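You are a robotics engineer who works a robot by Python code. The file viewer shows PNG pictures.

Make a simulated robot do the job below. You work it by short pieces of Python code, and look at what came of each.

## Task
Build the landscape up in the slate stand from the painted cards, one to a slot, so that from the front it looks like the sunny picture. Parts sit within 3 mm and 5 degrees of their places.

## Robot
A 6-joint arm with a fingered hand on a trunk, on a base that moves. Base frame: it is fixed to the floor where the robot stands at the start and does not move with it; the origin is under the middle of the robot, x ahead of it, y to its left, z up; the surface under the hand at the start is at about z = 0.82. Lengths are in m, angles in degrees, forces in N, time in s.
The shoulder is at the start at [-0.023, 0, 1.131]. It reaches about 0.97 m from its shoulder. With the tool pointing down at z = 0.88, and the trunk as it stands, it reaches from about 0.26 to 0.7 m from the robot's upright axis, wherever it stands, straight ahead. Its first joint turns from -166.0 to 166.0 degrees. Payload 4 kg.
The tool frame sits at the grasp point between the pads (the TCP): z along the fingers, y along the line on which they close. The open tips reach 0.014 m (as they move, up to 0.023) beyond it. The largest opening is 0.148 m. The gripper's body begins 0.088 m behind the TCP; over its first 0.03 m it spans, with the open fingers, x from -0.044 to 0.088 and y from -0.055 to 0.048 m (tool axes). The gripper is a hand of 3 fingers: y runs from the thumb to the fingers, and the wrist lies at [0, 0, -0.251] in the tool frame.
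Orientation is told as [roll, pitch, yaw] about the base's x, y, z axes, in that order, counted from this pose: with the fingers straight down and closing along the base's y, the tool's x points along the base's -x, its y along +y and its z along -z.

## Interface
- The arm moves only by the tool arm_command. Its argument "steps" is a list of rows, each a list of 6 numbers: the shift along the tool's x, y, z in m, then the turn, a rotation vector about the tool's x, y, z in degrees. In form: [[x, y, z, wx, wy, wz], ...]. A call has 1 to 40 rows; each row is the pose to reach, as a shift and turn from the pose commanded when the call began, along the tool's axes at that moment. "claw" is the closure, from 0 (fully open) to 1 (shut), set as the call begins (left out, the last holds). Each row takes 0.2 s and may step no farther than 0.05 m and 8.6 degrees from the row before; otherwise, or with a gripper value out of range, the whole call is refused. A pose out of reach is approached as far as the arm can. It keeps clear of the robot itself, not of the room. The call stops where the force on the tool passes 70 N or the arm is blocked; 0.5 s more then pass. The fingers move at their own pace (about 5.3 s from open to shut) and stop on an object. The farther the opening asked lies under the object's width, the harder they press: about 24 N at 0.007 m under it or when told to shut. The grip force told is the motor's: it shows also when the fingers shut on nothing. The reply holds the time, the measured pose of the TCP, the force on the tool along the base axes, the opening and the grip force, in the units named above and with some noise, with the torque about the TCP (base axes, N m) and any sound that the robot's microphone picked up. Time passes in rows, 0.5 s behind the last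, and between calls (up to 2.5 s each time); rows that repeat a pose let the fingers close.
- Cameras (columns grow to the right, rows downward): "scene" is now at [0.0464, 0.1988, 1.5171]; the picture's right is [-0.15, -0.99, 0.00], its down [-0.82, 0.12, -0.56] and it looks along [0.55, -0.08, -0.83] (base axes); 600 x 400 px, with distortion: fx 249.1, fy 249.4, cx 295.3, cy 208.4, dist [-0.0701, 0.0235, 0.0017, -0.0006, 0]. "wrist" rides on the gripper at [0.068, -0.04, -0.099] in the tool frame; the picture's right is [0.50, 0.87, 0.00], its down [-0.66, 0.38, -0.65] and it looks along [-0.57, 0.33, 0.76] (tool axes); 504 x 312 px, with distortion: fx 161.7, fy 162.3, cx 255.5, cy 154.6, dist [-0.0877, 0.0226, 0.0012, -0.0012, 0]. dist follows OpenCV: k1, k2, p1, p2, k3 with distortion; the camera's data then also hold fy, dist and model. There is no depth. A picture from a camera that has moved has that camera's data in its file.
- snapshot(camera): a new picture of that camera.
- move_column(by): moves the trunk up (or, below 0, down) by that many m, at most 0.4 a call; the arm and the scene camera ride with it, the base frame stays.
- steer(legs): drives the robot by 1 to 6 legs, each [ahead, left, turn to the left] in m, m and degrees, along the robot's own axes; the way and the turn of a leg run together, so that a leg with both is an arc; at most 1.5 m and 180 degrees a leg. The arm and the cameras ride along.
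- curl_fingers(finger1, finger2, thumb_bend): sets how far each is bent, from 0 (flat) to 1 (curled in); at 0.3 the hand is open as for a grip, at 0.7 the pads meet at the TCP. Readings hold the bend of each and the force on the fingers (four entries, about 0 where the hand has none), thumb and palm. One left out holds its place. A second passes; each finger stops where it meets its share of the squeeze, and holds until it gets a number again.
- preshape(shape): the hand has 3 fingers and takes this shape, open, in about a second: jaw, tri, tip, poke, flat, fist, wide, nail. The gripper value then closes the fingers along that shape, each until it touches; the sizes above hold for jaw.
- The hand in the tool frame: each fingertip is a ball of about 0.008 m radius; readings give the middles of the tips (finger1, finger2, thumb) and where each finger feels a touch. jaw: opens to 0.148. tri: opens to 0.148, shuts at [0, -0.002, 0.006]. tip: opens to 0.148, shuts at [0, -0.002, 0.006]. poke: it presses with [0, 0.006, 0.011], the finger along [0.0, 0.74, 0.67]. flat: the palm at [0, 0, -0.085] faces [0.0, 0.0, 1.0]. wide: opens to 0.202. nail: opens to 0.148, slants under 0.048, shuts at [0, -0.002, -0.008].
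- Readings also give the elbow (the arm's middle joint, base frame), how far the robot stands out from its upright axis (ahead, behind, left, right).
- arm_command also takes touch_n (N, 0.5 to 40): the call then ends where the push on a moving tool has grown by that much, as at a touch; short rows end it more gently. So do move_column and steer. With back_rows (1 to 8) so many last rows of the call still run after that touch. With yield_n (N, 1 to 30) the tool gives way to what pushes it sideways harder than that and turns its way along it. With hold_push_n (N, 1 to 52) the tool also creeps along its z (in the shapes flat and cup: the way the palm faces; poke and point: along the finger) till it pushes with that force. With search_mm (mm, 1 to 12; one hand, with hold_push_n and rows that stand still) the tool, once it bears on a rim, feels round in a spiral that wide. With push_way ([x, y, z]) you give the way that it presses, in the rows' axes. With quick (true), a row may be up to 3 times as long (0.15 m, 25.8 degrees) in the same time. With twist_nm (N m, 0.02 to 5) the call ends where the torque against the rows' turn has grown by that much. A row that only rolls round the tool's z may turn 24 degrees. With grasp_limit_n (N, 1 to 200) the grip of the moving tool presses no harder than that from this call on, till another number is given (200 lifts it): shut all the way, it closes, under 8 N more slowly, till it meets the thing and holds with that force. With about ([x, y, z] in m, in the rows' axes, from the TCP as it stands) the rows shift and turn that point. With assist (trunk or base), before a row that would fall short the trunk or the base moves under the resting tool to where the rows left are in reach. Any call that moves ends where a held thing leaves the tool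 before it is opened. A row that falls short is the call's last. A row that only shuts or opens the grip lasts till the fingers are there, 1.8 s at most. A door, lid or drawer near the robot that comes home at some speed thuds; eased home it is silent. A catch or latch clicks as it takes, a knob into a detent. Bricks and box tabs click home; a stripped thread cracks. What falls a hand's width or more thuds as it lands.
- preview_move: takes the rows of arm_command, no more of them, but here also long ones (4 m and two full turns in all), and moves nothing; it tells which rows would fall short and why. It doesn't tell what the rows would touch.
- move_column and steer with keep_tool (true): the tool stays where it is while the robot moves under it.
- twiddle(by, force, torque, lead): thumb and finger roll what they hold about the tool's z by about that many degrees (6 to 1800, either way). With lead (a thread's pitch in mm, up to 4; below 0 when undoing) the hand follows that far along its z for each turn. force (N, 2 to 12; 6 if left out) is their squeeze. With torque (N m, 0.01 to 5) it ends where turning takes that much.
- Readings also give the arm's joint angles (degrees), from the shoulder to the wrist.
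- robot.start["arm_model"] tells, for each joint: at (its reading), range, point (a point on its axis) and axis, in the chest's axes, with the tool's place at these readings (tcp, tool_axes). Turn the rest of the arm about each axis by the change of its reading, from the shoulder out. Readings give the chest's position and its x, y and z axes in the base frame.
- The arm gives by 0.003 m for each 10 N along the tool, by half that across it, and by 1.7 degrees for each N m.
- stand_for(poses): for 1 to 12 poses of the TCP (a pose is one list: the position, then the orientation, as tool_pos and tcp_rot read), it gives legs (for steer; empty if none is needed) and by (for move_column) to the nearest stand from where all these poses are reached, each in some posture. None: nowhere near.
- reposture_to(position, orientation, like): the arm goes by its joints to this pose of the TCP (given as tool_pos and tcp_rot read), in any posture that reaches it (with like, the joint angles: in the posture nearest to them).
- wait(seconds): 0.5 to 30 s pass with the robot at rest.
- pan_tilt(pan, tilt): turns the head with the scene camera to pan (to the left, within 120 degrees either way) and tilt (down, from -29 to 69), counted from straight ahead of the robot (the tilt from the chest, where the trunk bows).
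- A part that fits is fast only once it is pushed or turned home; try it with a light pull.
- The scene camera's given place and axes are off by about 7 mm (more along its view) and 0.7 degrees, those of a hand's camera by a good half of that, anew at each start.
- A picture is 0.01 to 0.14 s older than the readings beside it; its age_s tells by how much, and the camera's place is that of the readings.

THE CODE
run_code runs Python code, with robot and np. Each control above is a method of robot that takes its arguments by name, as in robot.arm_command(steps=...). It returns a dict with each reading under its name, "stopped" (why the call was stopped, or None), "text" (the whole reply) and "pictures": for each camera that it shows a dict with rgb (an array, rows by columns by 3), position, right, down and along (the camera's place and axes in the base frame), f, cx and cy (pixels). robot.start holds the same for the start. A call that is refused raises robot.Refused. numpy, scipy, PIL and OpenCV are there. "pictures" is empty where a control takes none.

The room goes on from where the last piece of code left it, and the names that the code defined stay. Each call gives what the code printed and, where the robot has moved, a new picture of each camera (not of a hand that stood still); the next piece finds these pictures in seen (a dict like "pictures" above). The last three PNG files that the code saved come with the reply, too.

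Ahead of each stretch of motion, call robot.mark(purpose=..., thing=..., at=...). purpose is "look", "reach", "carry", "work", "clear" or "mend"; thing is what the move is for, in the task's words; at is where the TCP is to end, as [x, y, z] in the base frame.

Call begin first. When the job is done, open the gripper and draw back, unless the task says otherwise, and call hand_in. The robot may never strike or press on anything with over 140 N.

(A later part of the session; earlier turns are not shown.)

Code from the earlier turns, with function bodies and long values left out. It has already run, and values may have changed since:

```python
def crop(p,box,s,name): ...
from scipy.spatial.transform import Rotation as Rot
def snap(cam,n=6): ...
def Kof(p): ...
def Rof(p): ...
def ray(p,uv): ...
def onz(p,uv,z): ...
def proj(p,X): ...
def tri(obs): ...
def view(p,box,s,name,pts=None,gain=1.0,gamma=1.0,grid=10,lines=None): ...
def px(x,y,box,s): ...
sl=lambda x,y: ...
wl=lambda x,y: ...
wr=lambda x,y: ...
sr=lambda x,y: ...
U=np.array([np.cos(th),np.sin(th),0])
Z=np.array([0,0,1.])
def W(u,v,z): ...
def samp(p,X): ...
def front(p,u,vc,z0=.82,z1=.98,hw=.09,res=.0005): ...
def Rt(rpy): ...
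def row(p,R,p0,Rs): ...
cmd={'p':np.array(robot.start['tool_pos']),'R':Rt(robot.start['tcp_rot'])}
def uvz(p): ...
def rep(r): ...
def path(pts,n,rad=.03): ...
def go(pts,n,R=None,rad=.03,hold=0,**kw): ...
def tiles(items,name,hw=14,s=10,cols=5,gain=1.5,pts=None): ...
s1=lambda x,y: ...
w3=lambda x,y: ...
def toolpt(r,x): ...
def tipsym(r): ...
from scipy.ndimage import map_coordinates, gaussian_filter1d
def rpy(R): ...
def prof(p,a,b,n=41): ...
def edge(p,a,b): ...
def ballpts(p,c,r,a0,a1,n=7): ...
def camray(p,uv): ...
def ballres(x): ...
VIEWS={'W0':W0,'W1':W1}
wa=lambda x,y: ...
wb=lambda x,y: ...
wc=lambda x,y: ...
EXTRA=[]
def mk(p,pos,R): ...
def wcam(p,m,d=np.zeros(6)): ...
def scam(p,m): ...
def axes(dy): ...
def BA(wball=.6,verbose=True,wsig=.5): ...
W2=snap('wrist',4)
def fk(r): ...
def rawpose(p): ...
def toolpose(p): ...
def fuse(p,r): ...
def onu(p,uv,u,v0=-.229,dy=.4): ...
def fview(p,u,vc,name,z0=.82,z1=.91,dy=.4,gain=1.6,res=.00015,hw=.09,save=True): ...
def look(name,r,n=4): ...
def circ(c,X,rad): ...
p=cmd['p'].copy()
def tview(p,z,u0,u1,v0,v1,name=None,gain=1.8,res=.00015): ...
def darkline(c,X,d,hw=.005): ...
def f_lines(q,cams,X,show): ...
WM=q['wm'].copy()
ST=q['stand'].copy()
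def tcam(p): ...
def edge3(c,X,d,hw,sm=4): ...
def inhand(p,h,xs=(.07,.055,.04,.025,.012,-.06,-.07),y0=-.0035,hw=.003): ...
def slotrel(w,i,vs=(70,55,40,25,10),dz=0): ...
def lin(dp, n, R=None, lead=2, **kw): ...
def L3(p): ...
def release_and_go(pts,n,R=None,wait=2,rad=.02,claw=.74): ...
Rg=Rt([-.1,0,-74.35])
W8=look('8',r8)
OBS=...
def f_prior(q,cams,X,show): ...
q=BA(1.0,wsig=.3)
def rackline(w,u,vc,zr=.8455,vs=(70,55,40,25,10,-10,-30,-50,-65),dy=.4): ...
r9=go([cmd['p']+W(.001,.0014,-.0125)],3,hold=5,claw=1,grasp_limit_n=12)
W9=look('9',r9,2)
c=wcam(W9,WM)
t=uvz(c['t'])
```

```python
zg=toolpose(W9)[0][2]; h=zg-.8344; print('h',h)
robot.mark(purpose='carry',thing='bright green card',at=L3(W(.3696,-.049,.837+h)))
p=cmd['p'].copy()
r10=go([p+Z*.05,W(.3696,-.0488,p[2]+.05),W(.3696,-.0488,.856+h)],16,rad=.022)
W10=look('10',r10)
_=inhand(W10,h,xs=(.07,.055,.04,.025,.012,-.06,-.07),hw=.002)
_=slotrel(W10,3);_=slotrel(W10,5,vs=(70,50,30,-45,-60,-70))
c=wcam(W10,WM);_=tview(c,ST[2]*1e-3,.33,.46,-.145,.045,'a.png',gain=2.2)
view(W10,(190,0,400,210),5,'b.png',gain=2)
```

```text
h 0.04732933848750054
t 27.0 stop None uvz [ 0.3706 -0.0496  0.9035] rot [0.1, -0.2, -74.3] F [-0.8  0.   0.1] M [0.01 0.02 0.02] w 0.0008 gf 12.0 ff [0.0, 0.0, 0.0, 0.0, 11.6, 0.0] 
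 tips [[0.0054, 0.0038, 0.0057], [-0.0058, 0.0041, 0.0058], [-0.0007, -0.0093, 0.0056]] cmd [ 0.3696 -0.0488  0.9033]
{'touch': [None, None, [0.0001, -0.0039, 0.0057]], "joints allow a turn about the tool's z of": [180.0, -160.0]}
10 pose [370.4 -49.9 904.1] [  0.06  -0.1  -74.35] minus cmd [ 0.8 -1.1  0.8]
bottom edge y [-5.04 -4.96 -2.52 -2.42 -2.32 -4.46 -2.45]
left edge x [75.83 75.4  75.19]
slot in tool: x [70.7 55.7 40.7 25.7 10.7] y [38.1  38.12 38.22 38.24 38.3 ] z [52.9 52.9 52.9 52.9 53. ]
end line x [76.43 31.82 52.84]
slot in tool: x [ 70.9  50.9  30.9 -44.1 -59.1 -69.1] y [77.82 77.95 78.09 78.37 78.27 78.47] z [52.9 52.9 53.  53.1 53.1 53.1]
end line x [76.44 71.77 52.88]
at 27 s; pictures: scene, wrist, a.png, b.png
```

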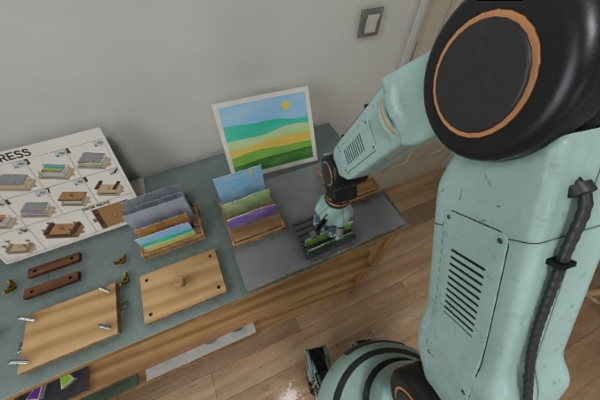

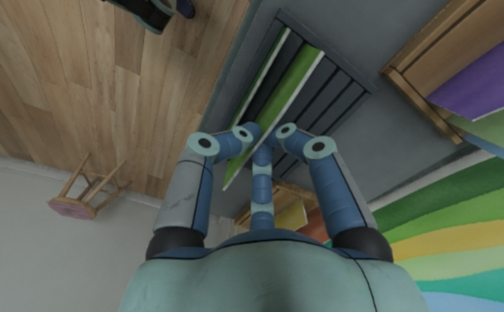

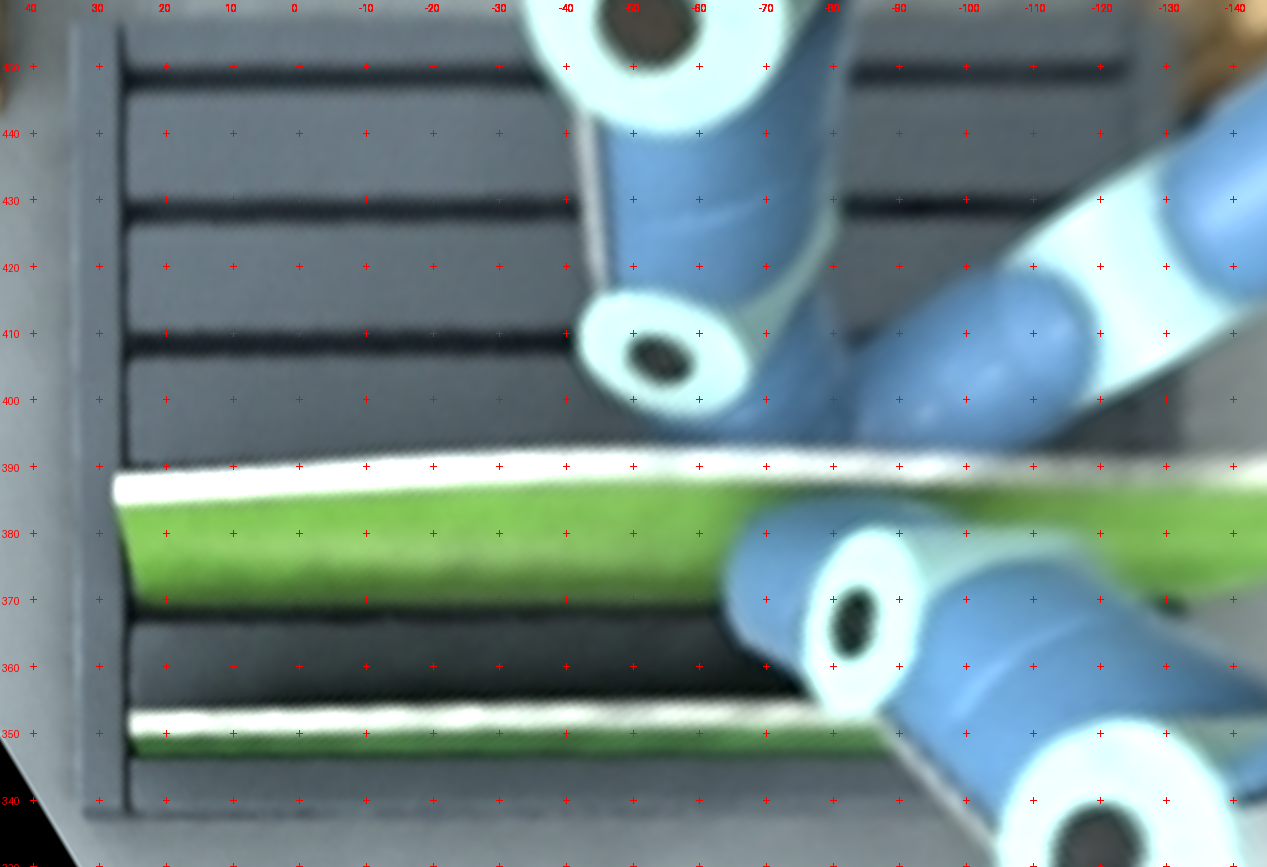

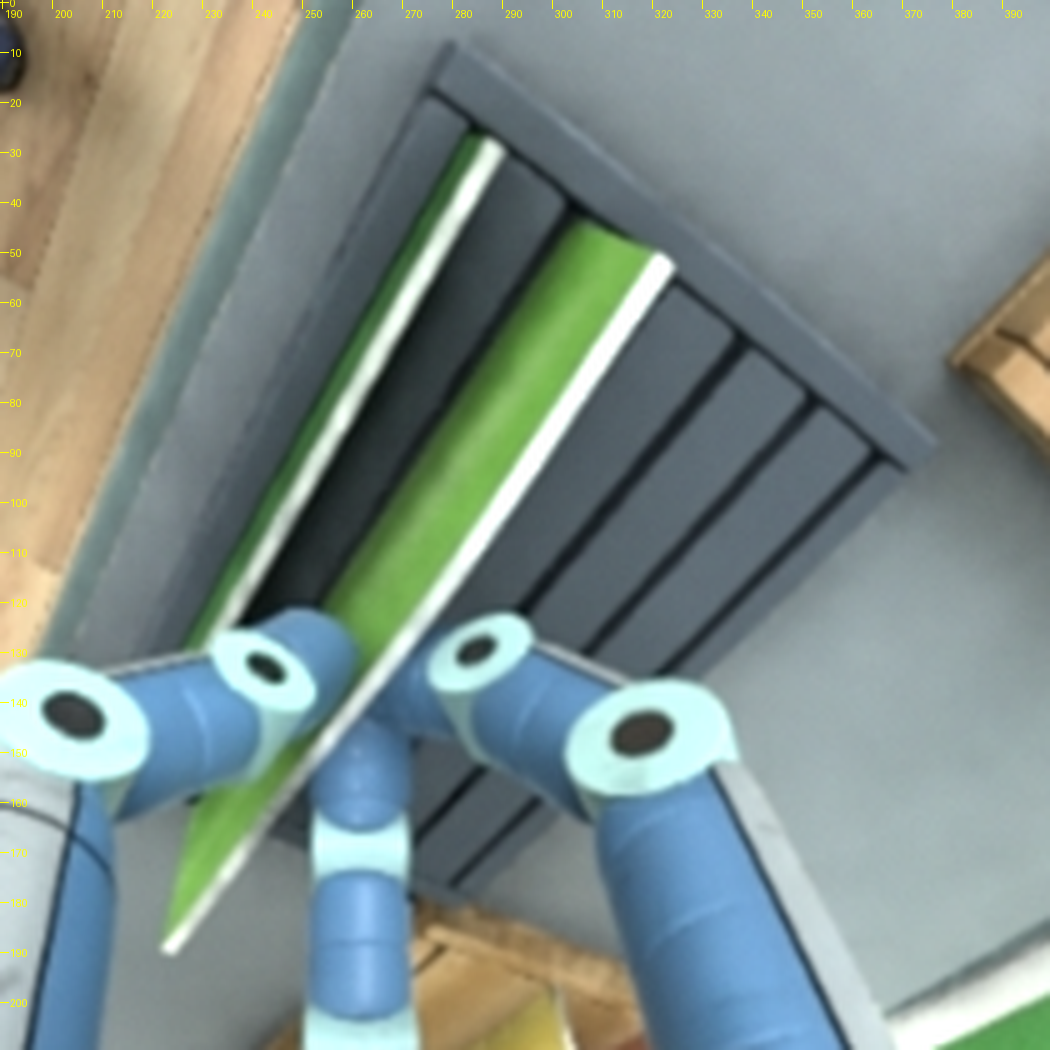

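```python
def lin(dp,n,R=None,lead=1,**kw):
    p0,R0_=cmd['p'],cmd['R']; R=R0_ if R is None else R; rv=Rot.from_matrix(R0_.T@R).as_rotvec(degrees=True); steps=[]
    for i in range(1,n+1):
        k=min(1,i/lead); d=np.array([dp[0]*k,dp[1]*k,dp[2]*i/n]); steps.append([float(x) for x in list(R0_.T@d)+list(rv*k)])
    r=robot.arm_command(steps=steps,**kw)
    cmd['p']=p0+dp; cmd['R']=R
    if r['stopped']: cmd['p'][2]=(fk(r)[0][2]*2+r['tool_pos'][2])/3
    rep(r); return r
r11=lin(W(-.0008,0,-.022),11,touch_n=4)
W11=look('11',r11); print('card bottom z',toolpose(W11)[0][2]-h)
_=slotrel(W11,3);_=slotrel(W11,5,vs=(70,50,30,-45,-60,-70))
view(W11,(190,0,400,210),5,'b.png',gain=2)
c=wcam(W11,WM);t=uvz(c['t']); _=fview(c,t[0]-.0035,t[1],'a.png',z0=.83,z1=.92,dy=.2,gain=1.3)
```

```text
t 29.3 stop stopped in row 9: the force on the tool changed by as much as was asked; the commanded pose now lies on the row's line, as far along as the tool got uvz [ 0.3683 -0.0474  0.8892] rot [0.1, 0.0, -74.4] F [0.6 1.9 1.4] M [-0.01  0.   -0.01] w 0.0011 gf 11.7 ff [0.1, 0.0, 0.1, 0.0, 11.9, 0.0] 
 tips [[0.0054, 0.0038, 0.0057], [-0.0058, 0.0041, 0.0058], [-0.0007, -0.0093, 0.0056]] cmd [ 0.3688 -0.0488  0.8899]
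{'touch': [None, None, [0.0, -0.0044, 0.006]], "joints allow a turn about the tool's z of": [180.0, -160.0], 'stopped in row 9': "the force on the tool changed by as much as was asked; the commanded pose now lies on the row's line, as far along as the tool got"}
11 pose [368.3 -47.7 889.9] [  0.14  -0.07 -74.35] minus cmd [-0.5  1.1 -0.1]
card bottom z 0.8425275041407082
slot in tool: x [68.5 53.5 38.5 23.5  8.5] y [39.24 39.43 39.49 39.57 39.54] z [38.7 38.7 38.7 38.8 38.8]
end line x [74.99 33.83 38.68]
slot in tool: x [ 68.7  48.7  28.7 -46.3 -61.3 -71.3] y [79.12 79.04 79.23 79.55 79.51 79.58] z [38.8 38.8 38.9 39.  39.  39. ]
end line x [75.23 73.78 38.78]
at 29 s; pictures: scene, wrist, b.png, a.png
```

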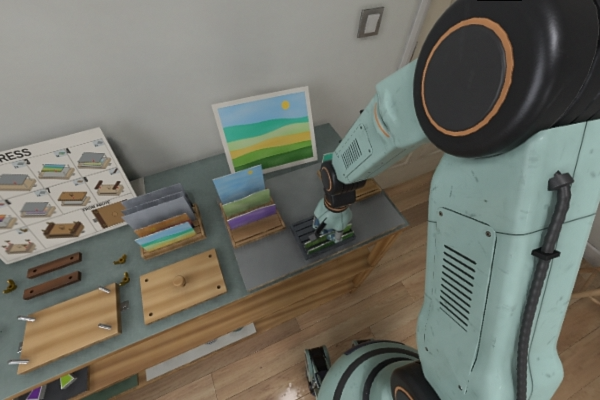

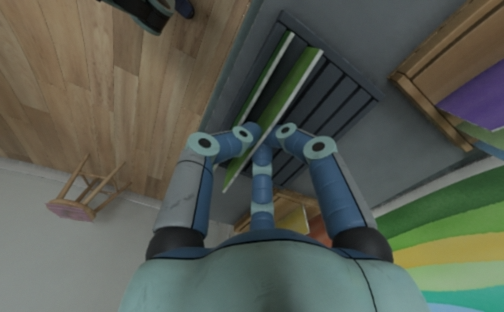

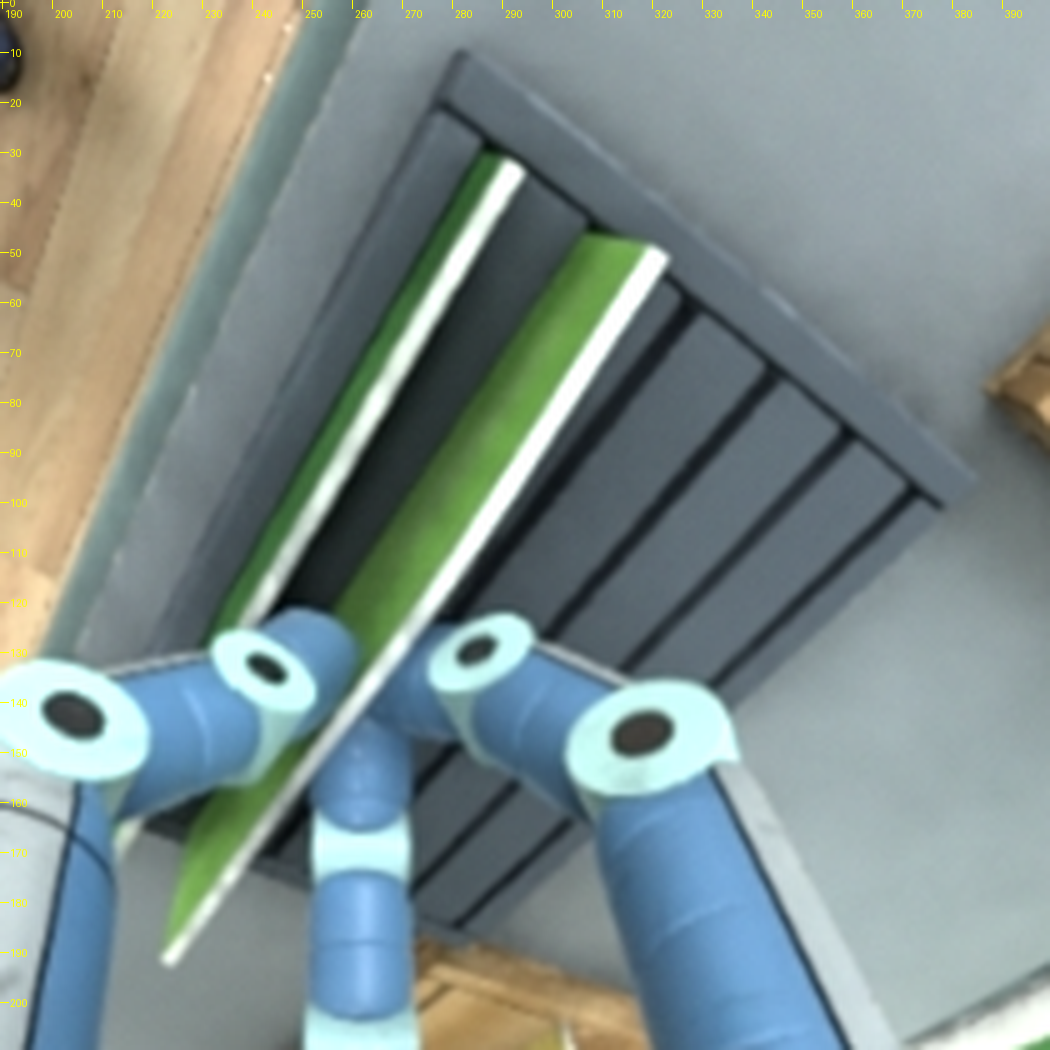

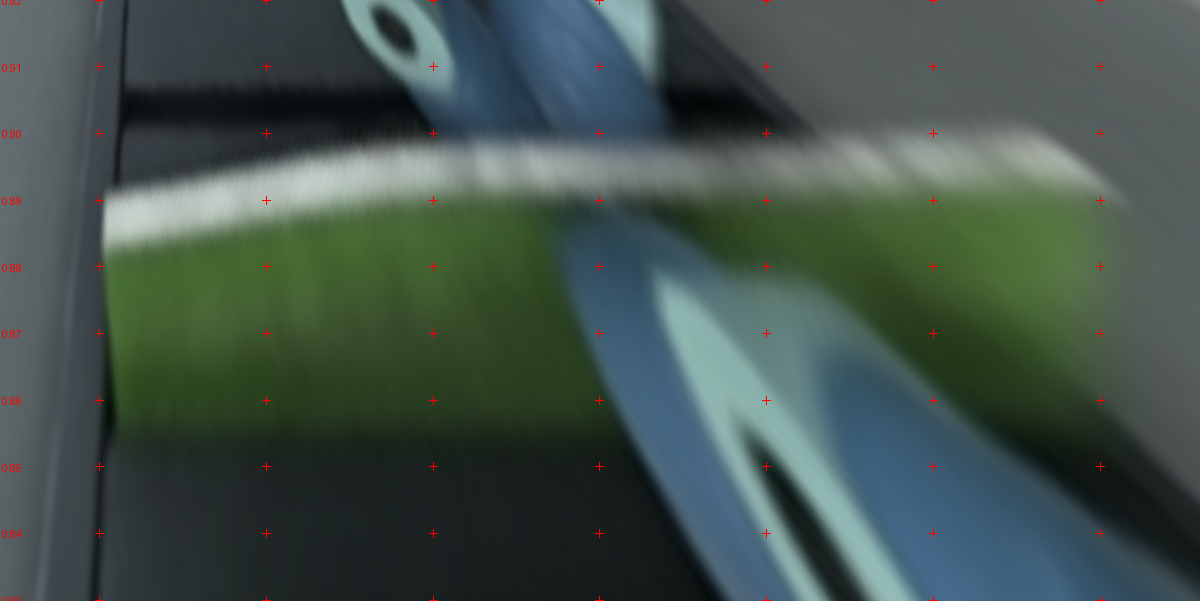

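```python
r12=lin(W(.0004,.0018,-.008),6,touch_n=5)
W12=look('12',r12); print('card bottom z',toolpose(W12)[0][2]-h)
_=slotrel(W12,3);_=slotrel(W12,5,vs=(70,50,30,-45,-60,-70))
view(W12,(190,0,400,210),5,'b.png',gain=2)
c=wcam(W12,WM);t=uvz(c['t']); _=fview(c,t[0]-.0035,t[1],'a.png',z0=.83,z1=.92,dy=.2,gain=1.8)
```

```text
t 30.5 stop stopped in row 3: the force on the tool changed by as much as was asked; the commanded pose now lies on the row's line, as far along as the tool got uvz [ 0.3704 -0.0459  0.8894] rot [0.1, 0.0, -74.4] F [-0.1 -0.3  0.8] M [0.01 0.01 0.02] w 0.0011 gf 12.6 ff [0.1, 0.1, 0.0, 0.1, 12.4, 0.0] 
 tips [[0.0054, 0.0038, 0.0057], [-0.0058, 0.0041, 0.0058], [-0.0007, -0.0093, 0.0056]] cmd [ 0.3692 -0.047   0.8897]
{'touch': [None, None, [-0.0002, -0.0041, 0.0063]], "joints allow a turn about the tool's z of": [180.0, -160.0], 'stopped in row 3': "the force on the tool changed by as much as was asked; the commanded pose now lies on the row's line, as far along as the tool got"}
12 pose [369.6 -46.8 889.7] [  0.13  -0.09 -74.36] minus cmd [ 0.4  0.2 -0.1]
card bottom z 0.842337305214563
slot in tool: x [67.6 52.6 37.6 22.6  7.6] y [38.82 38.91 39.04 38.91 39.4 ] z [38.5 38.5 38.5 38.6 38.6]
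end line x [74.19 32.56 38.47]
slot in tool: x [ 67.8  47.8  27.8 -47.2 -62.2 -72.2] y [78.76 78.7  78.77 79.14 79.12 78.96] z [38.6 38.6 38.6 38.8 38.8 38.8]
end line x [74.26 72.52 38.55]
at 30 s; pictures: scene, wrist, b.png, a.png
```

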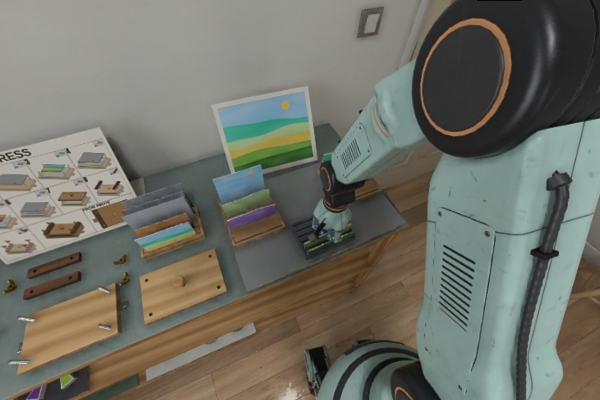

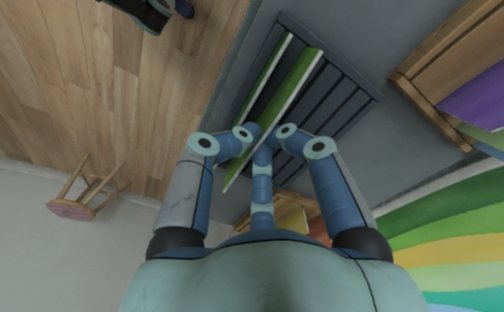

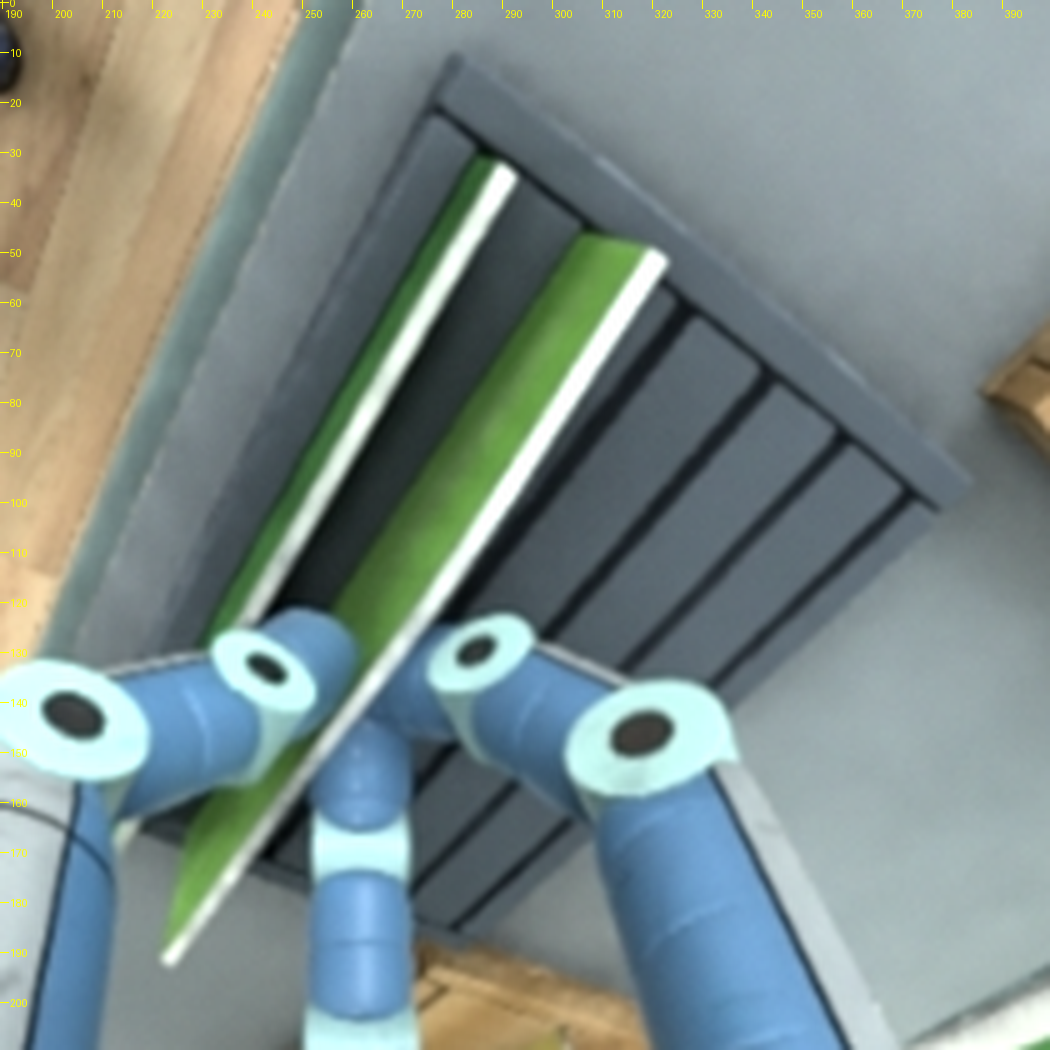

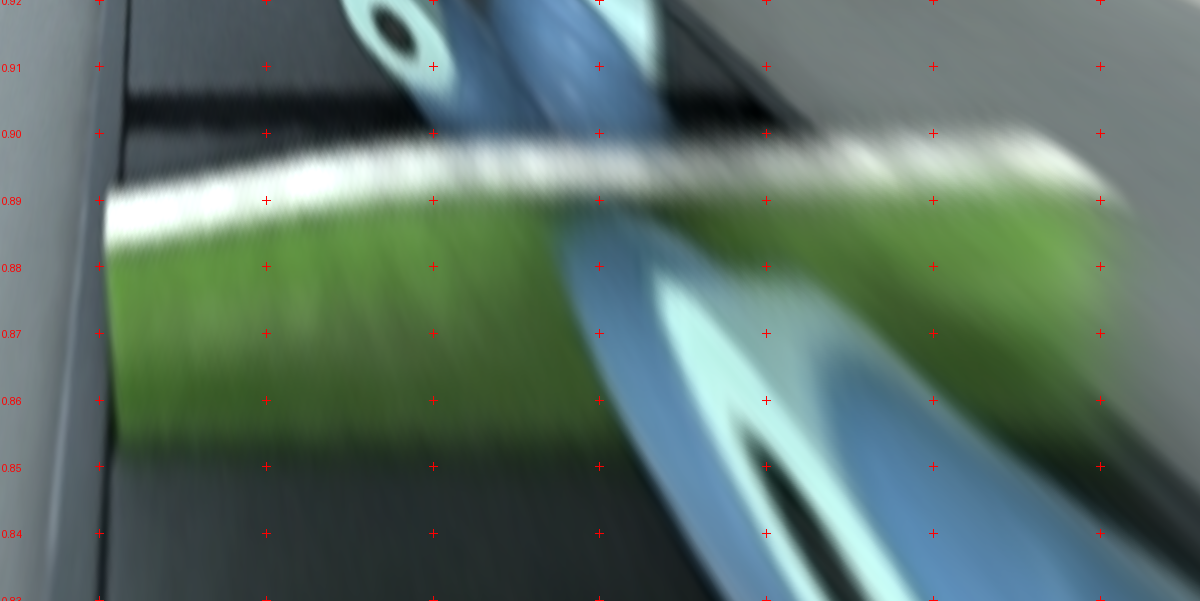

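```python
r13=go([cmd['p']+W(0,-.0005,-.003)],3,hold=2)
W13=look('13',r13); print('card bottom z',toolpose(W13)[0][2]-h)
_=slotrel(W13,3)
c=wcam(W13,WM);t=uvz(c['t']); _=fview(c,t[0]-.0035,t[1],'a.png',z0=.83,z1=.92,dy=.2,gain=1.8)
view(W13,(190,0,400,210),5,'b.png',gain=2)
```

```text
t 31.6 stop None uvz [ 0.3692 -0.0471  0.8861] rot [0.1, -0.1, -74.3] F [ 0.5 -1.  -0.3] M [ 0.   -0.02  0.02] w 0.001 gf 12.6 ff [0.0, 0.1, 0.0, 0.0, 12.2, 0.0] 
 tips [[0.0054, 0.0038, 0.0057], [-0.0058, 0.0041, 0.0058], [-0.0007, -0.0093, 0.0056]] cmd [ 0.3692 -0.0475  0.8867]
{'mean force': [0.23, -0.15, 0.26], 'touch': [None, None, [-0.0005, -0.0047, 0.0063]], "joints allow a turn about the tool's z of": [180.0, -160.0]}
13 pose [369.  -47.2 886.7] [  0.1   -0.06 -74.35] minus cmd [-0.2  0.3 -0. ]
card bottom z 0.8393980466306409
slot in tool: x [68. 53. 38. 23.  8.] y [39.09 39.09 39.21 39.26 38.2 ] z [35.6 35.6 35.6 35.6 35.6]
end line x [74.52 33.2  35.55]
at 32 s; pictures: scene, wrist, a.png, b.png
```

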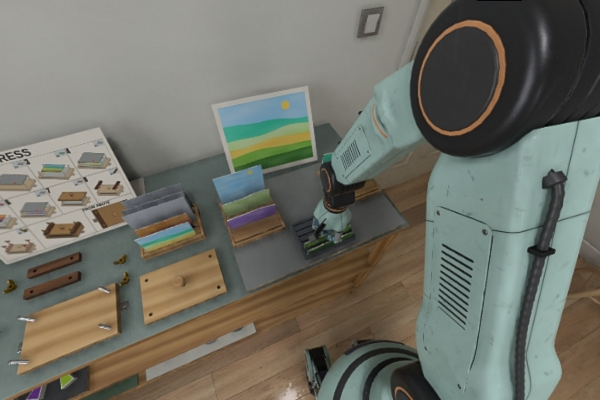

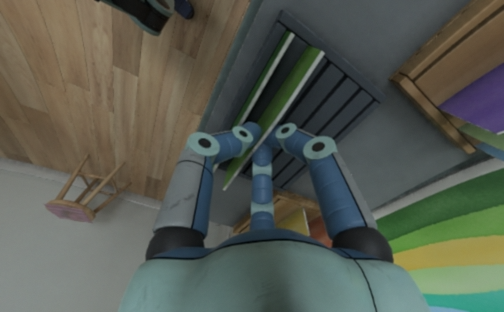

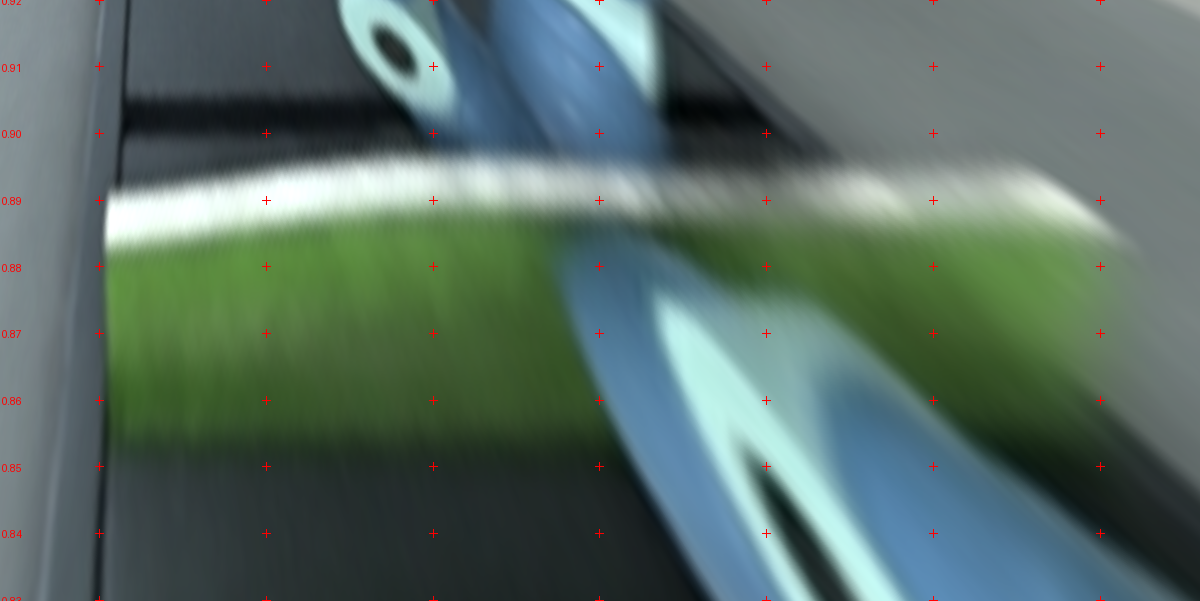

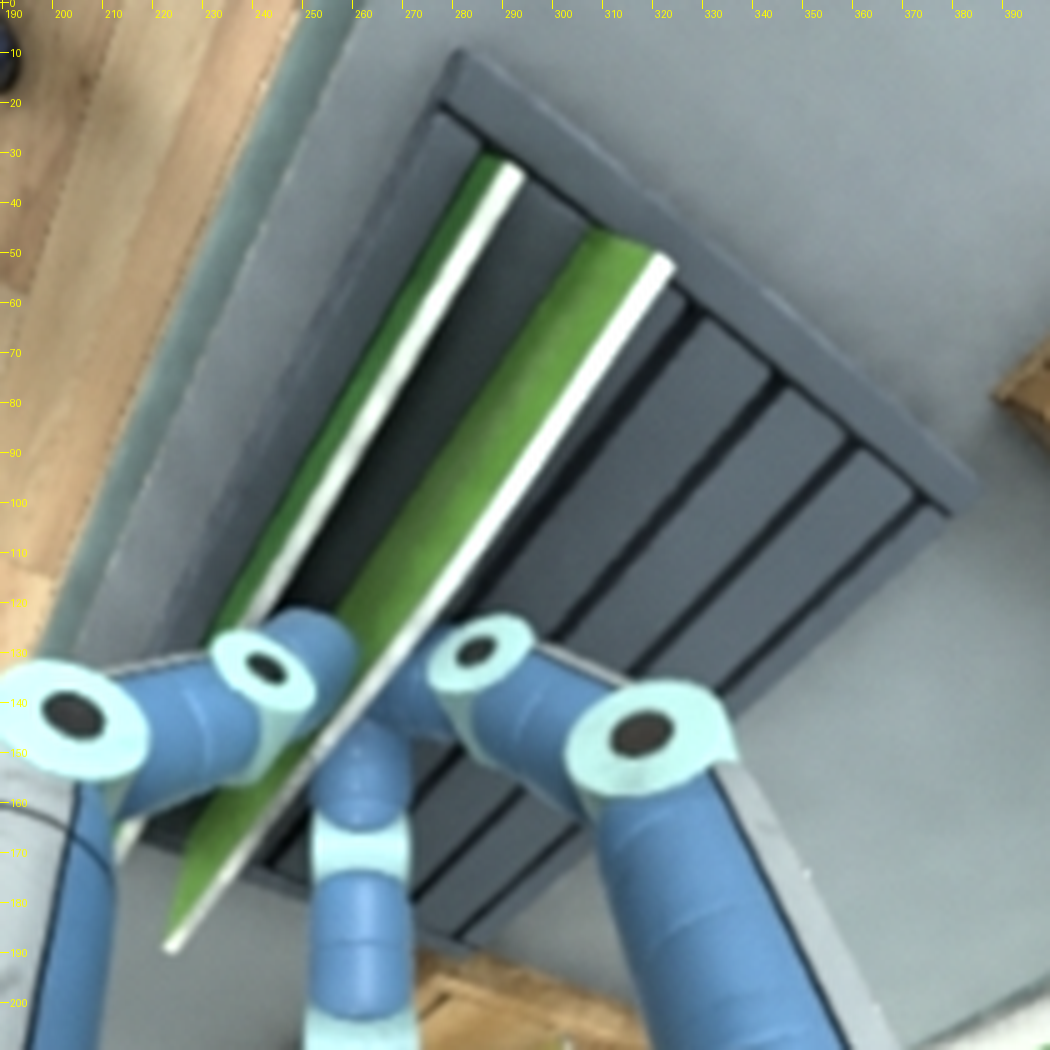

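```python
r14=lin(W(.0009,-.0003,-.005),5,touch_n=5)
W14=look('14',r14); print('card bottom z',toolpose(W14)[0][2]-h)
_=slotrel(W14,3)
c=wcam(W14,WM);t=uvz(c['t']); _=fview(c,t[0]-.0035,t[1],'a.png',z0=.83,z1=.92,dy=.2,gain=1.8)
```

```text
t 33.0 stop stopped in row 5: the force on the tool changed by as much as was asked; the commanded pose now lies on the row's line, as far along as the tool got uvz [ 0.3704 -0.0469  0.8851] rot [0.1, -0.1, -74.3] F [-0.   0.3  2.1] M [-0.01  0.03 -0.04] w 0.0011 gf 11.6 ff [0.0, 0.0, 0.1, 0.0, 12.5, 0.0] 
 tips [[0.0054, 0.0038, 0.0057], [-0.0058, 0.0041, 0.0058], [-0.0007, -0.0093, 0.0056]] cmd [ 0.3701 -0.0478  0.8856]
{'touch': [None, None, [0.0003, -0.0037, 0.0061]], "joints allow a turn about the tool's z of": [180.0, -160.0], 'stopped in row 5': "the force on the tool changed by as much as was asked; the commanded pose now lies on the row's line, as far along as the tool got"}
14 pose [370.5 -47.7 885.7] [  0.1   -0.05 -74.39] minus cmd [0.4 0.1 0.1]
card bottom z 0.8383273826070264
slot in tool: x [68.5 53.5 38.5 23.5  8.5] y [38.08 38.16 38.22 38.35 37.29] z [34.5 34.5 34.5 34.5 34.6]
end line x [74.94 31.68 34.49]
at 33 s; pictures: scene, wrist, a.png
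```

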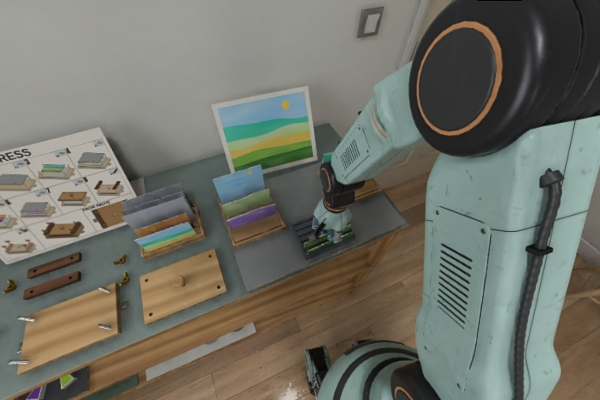

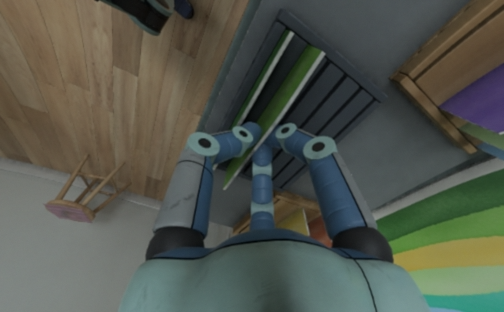

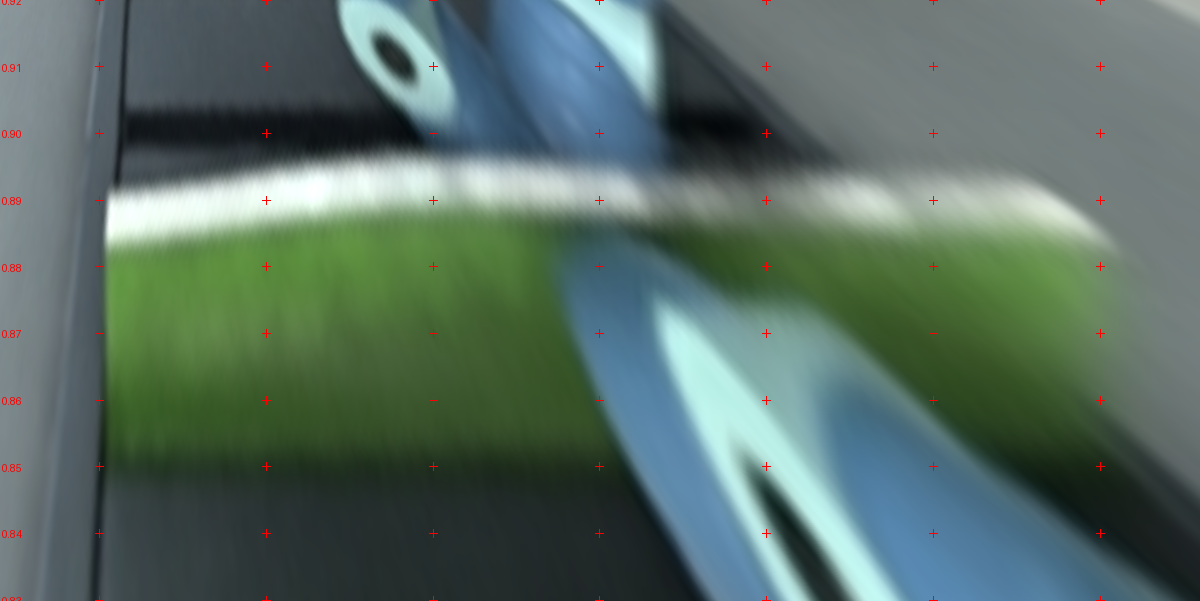

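```python
c=tcam(W2); n_=np.array([.5,-.866,0]); er=np.array([.866,.5,0])
for uv in [(348.8,137),(311,117),(369,137)]:
    d=ray(c,uv)[0]; X=c['position']+d*(.0095-c['position']@n_)/(d@n_); print('knuckle r,z',X@er,X[2],'y reach',X@er*.5+.0095*.866)
robot.mark(purpose='clear',thing='bright green card',at=L3(cmd['p']+Z*.03))
r=release_and_go([cmd['p']+Z*.03],4,wait=1)
robot.mark(purpose='reach',thing='yellow card',at=L3(W(.522,-.229,.8975)))
r15=go([W(.385,-.065,.945),W(.5225,-.229,.948),W(.5222,-.229,.909)],13,R=Rg,rad=.025)
W15=look('15',r15)
view(W15,(0,0,504,312),3,'a.png',gain=1.4,grid=50)
c=wcam(W15,WM)
tiles([(n,W15,proj(c,W(*q[n])*1e-3)[0]) for n in ['yelL','yelR','redL','tealL','rrFL','rrBL']],'b.png',cols=3)
rackline(W15,.518,-.229)
print([round(darkline(c,W(.4697-v*.007e-3,-.229+v*1e-3,.8455),U)[1]*1e3,2) for v in (65,45,25,5)])
_=fview(c,.5193,-.229,'c.png',z0=.83,z1=.92,gain=1.3)
```

```text
knuckle r,z 0.053671202371761886 -0.041710517056767524 y reach 0.03506260118588094
knuckle r,z 0.04216420346690338 -0.011079287418596873 y reach 0.029309101733451692
knuckle r,z 0.06093064753326287 -0.04665763658489704 y reach 0.03869232376663143
t 35.2 stop None uvz [ 0.3693 -0.0475  0.9155] rot [0.1, -0.1, -74.3] F [-0.9 -0.   0.5] M [-0.01 -0.02 -0.01] w 0.0383 gf 0.0 ff [0.0, 0.0, 0.0, 0.1, 0.0, 0.0] 
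 tips [[0.0231, 0.0138, 0.0055], [-0.023, 0.014, 0.0058], [0.0001, -0.027, 0.0057]] cmd [ 0.3701 -0.0478  0.9156]
{"joints allow a turn about the tool's z of": [180.0, -160.0]}
t 38.2 stop None uvz [ 0.5216 -0.2277  0.9093] rot [0.1, 0.0, -74.3] F [-0.3 -0.1 -0.2] M [ 0.04 -0.01 -0.01] w 0.0383 gf 0.2 ff [0.1, 0.1, 0.0, 0.0, 0.0, 0.0] 
 tips [[0.0231, 0.0138, 0.0055], [-0.023, 0.014, 0.0058], [0.0001, -0.027, 0.0057]] cmd [ 0.5222 -0.229   0.909 ]
{"joints allow a turn about the tool's z of": [190.0, -140.0]}
15 pose [ 521.6 -228.9  909.5] [  0.07  -0.06 -74.33] minus cmd [-0.6  0.1  0.5]
slot front edge u [516.77 518.29 518.27 518.23 518.58 518.19 517.88 517.87 518.11]
[np.float64(-0.22), np.float64(-0.12), np.float64(-0.27), np.float64(-0.18)]
at 38 s; pictures: scene, wrist, a.png, b.png, c.png
```

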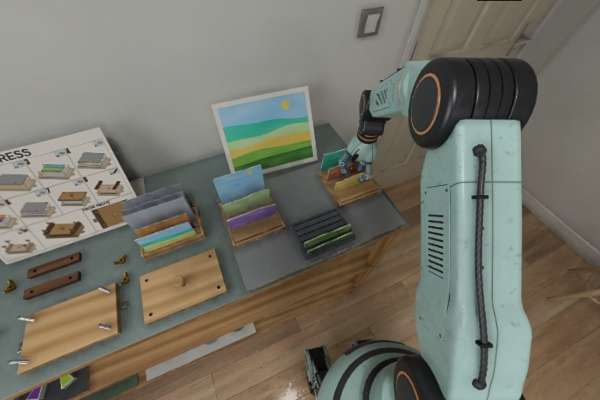

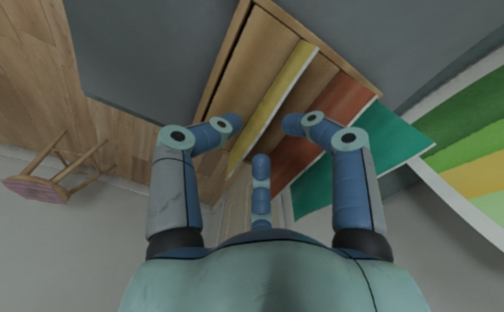

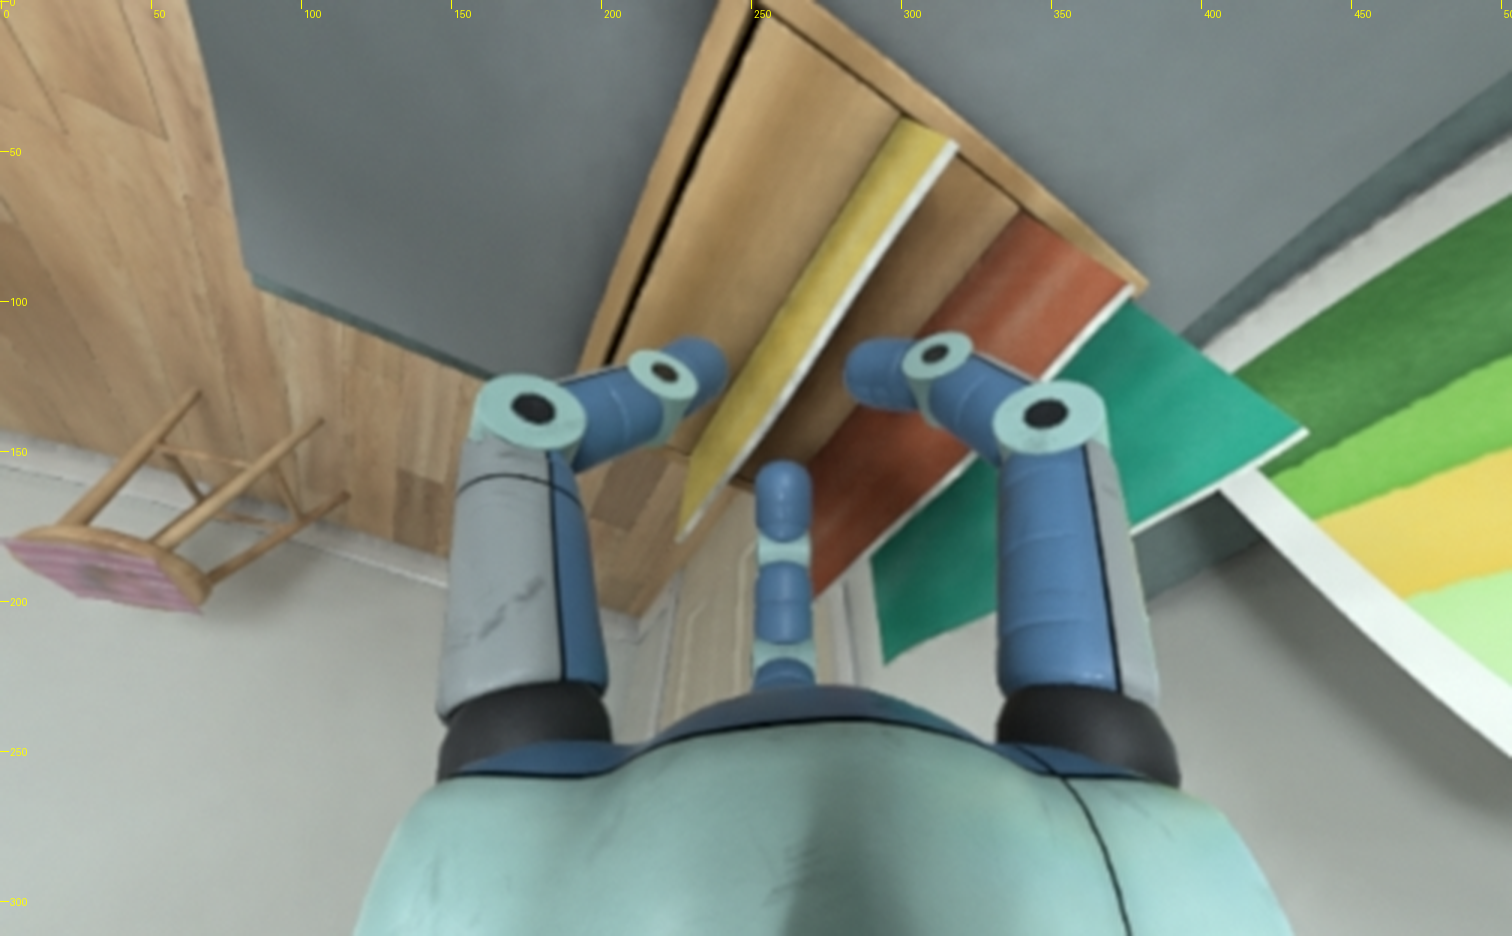

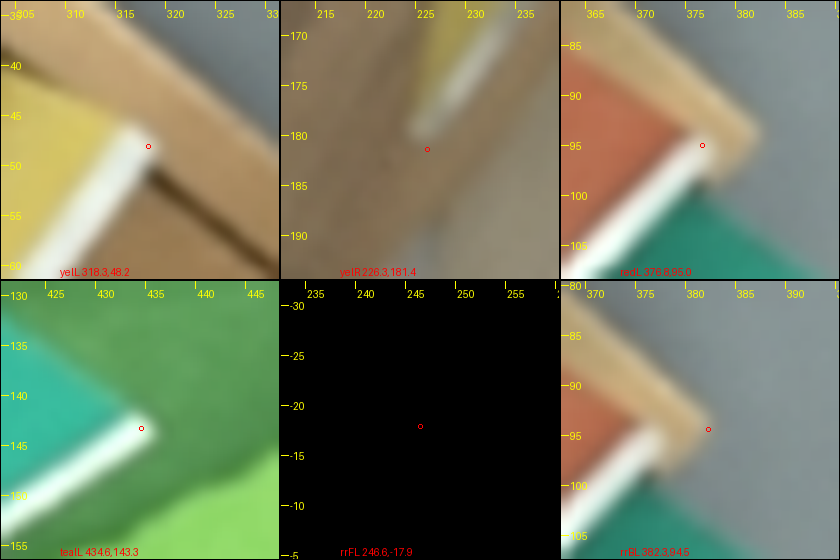

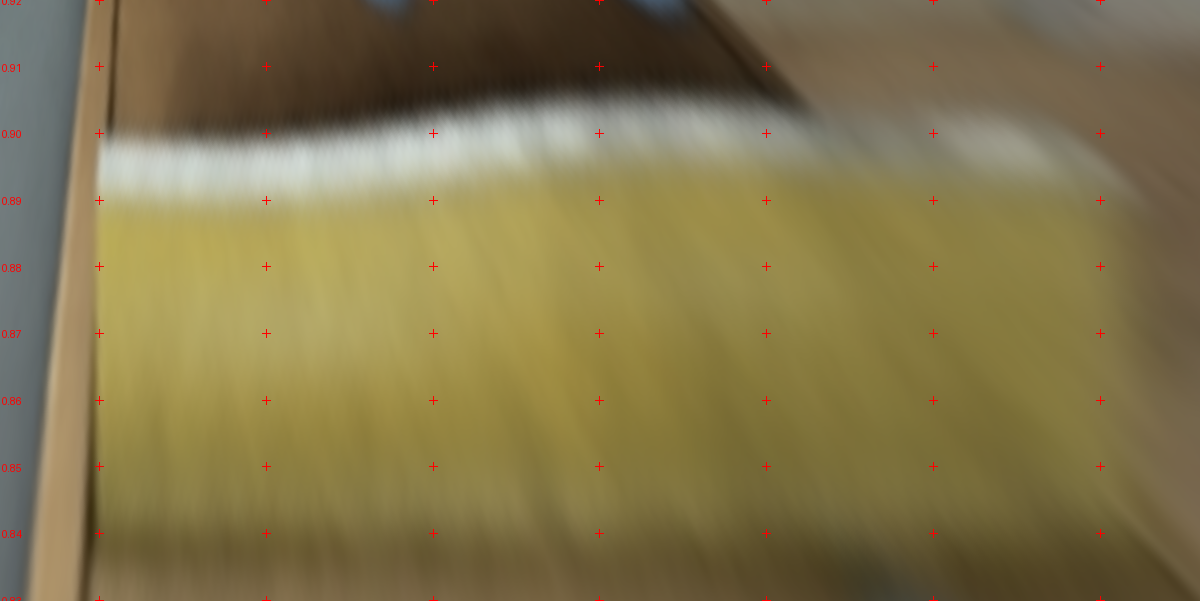

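```python
def cedge(c,X,d,hw,along):
    # edge between a coloured card (at +d) and a grey ground (at -d), by chroma
    s_=np.linspace(-hw,hw,121); g=samp(c,X+s_[None,:,None]*d+np.linspace(-1,1,7)[:,None,None]*along).mean(0)
    ch=g-g.mean(1,keepdims=True); a,b=ch[:12].mean(0),ch[-12:].mean(0); f=(ch-a)@(b-a)/((b-a)@(b-a))
    w=np.gradient(gaussian_filter1d(f,3)); w=np.clip(w-.45*w.max(),0,None)
    return X+d*(w*s_).sum()/w.sum()
def hover(w,i,h,later,xs=(.068,.055,.04,.025,.012,-.067)):
    c=tcam(w); ex,ey,ez=np.eye(3)
    E=np.array([cedge(c,np.array([x,-.003,h]),ey,.004,ex*.004) for x in xs]); print('bottom front edge x',np.array(xs)*1e3,'y',(E[:,1]*1e3).round(2))
    L=np.array([cedge(c,np.array([.0745,E[0,1],h-d]),-ex,.004,ez*.003) for d in (.012,.02,.03,.045)]); print('left edge x',(L[:,0]*1e3).round(2))
    for j in later: print('slot',j,'offset',20*(j-i)); slotrel(w,j,vs=(70,50,30,10,-55,-68))
    cw=wcam(w,WM); _=tview(cw,ST[2]*1e-3,.34,.47,-.145,.045,'a.png',gain=2.2); view(w,(190,0,400,210),5,'b.png',gain=2)
    t=uvz(cw['t']); _=fview(cw,t[0]-.0035,t[1],'c.png',z0=.83,z1=t[2]+.02,dy=.2,gain=1.8)
r16=go([cmd['p']+W(.0002,.0003,-.012)],3,hold=5,claw=1,grasp_limit_n=12)
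W16=look('16',r16,2)
assert r16['finger forces'][4]>8 and r16['grip_width']<.0045
zg=toolpose(W16)[0][2]; h=zg-.8336; print('h',h)
robot.mark(purpose='carry',thing='yellow card',at=L3(W(.390,-.0485,.837+h)))
p=cmd['p'].copy()
r17=go([p+Z*.05,W(.390,-.0485,p[2]+.05),W(.390,-.0485,.856+h)],16,rad=.022)
W17=look('17',r17); hover(W17,2,h,(4,5))
```

```text
t 40.3 stop None uvz [ 0.5224 -0.2264  0.8962] rot [0.1, 0.0, -74.3] F [-1.3 -0.5  1.2] M [0.01 0.03 0.02] w 0.0033 gf 11.8 ff [0.1, 0.0, 0.0, 0.0, 10.5, 0.1] 
 tips [[0.0058, 0.0037, 0.005], [-0.0064, 0.0037, 0.0054], [0.0001, -0.0098, 0.0052]] cmd [ 0.5224 -0.2287  0.897 ]
{'mean force': [0.06, 0.07, 0.17], 'touch': [None, None, [-0.0002, -0.0042, 0.004]], "joints allow a turn about the tool's z of": [190.0, -140.0]}
16 pose [ 522.5 -228.1  897.2] [  0.08  -0.09 -74.35] minus cmd [0.1 0.6 0.2]
h 0.06356245766675517
t 43.8 stop None uvz [ 0.3892 -0.0478  0.9174] rot [0.1, 0.0, -74.3] F [ 0.6 -0.3  0.8] M [ 0.02  0.03 -0.04] w 0.0033 gf 11.7 ff [0.1, 0.0, 0.0, 0.1, 10.6, 0.0] 
 tips [[0.0058, 0.0037, 0.005], [-0.0064, 0.0037, 0.0054], [0.0001, -0.0098, 0.0052]] cmd [ 0.39   -0.0485  0.9196]
{'touch': [None, None, [0.0003, -0.0041, 0.005]], "joints allow a turn about the tool's z of": [180.0, -160.0]}
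17 pose [389.4 -48.5 918.7] [  0.04  -0.05 -74.33] minus cmd [-0.6 -0.  -0.9]
bottom front edge x [ 68.  55.  40.  25.  12. -67.] y [-2.54 -2.54 -2.57 -2.53 -2.51 -2.11]
left edge x [74.21 74.35 74.46 74.76]
slot 4 offset 40
slot in tool: x [ 69.5  49.5  29.5   9.5 -55.5 -68.5] y [38.18 38.35 38.38 38.43 43.31 40.17] z [67.5 67.5 67.5 67.5 67.6 67.6]
end line x [75.65 32.78 67.47]
slot 5 offset 60
slot in tool: x [ 69.6  49.6  29.6   9.6 -55.4 -68.4] y [58.14 58.13 58.3  58.23 58.68 59.78] z [67.5 67.5 67.5 67.5 67.6 67.6]
end line x [75.77 52.76 67.49]
at 44 s; pictures: scene, wrist, a.png, b.png, c.png
```

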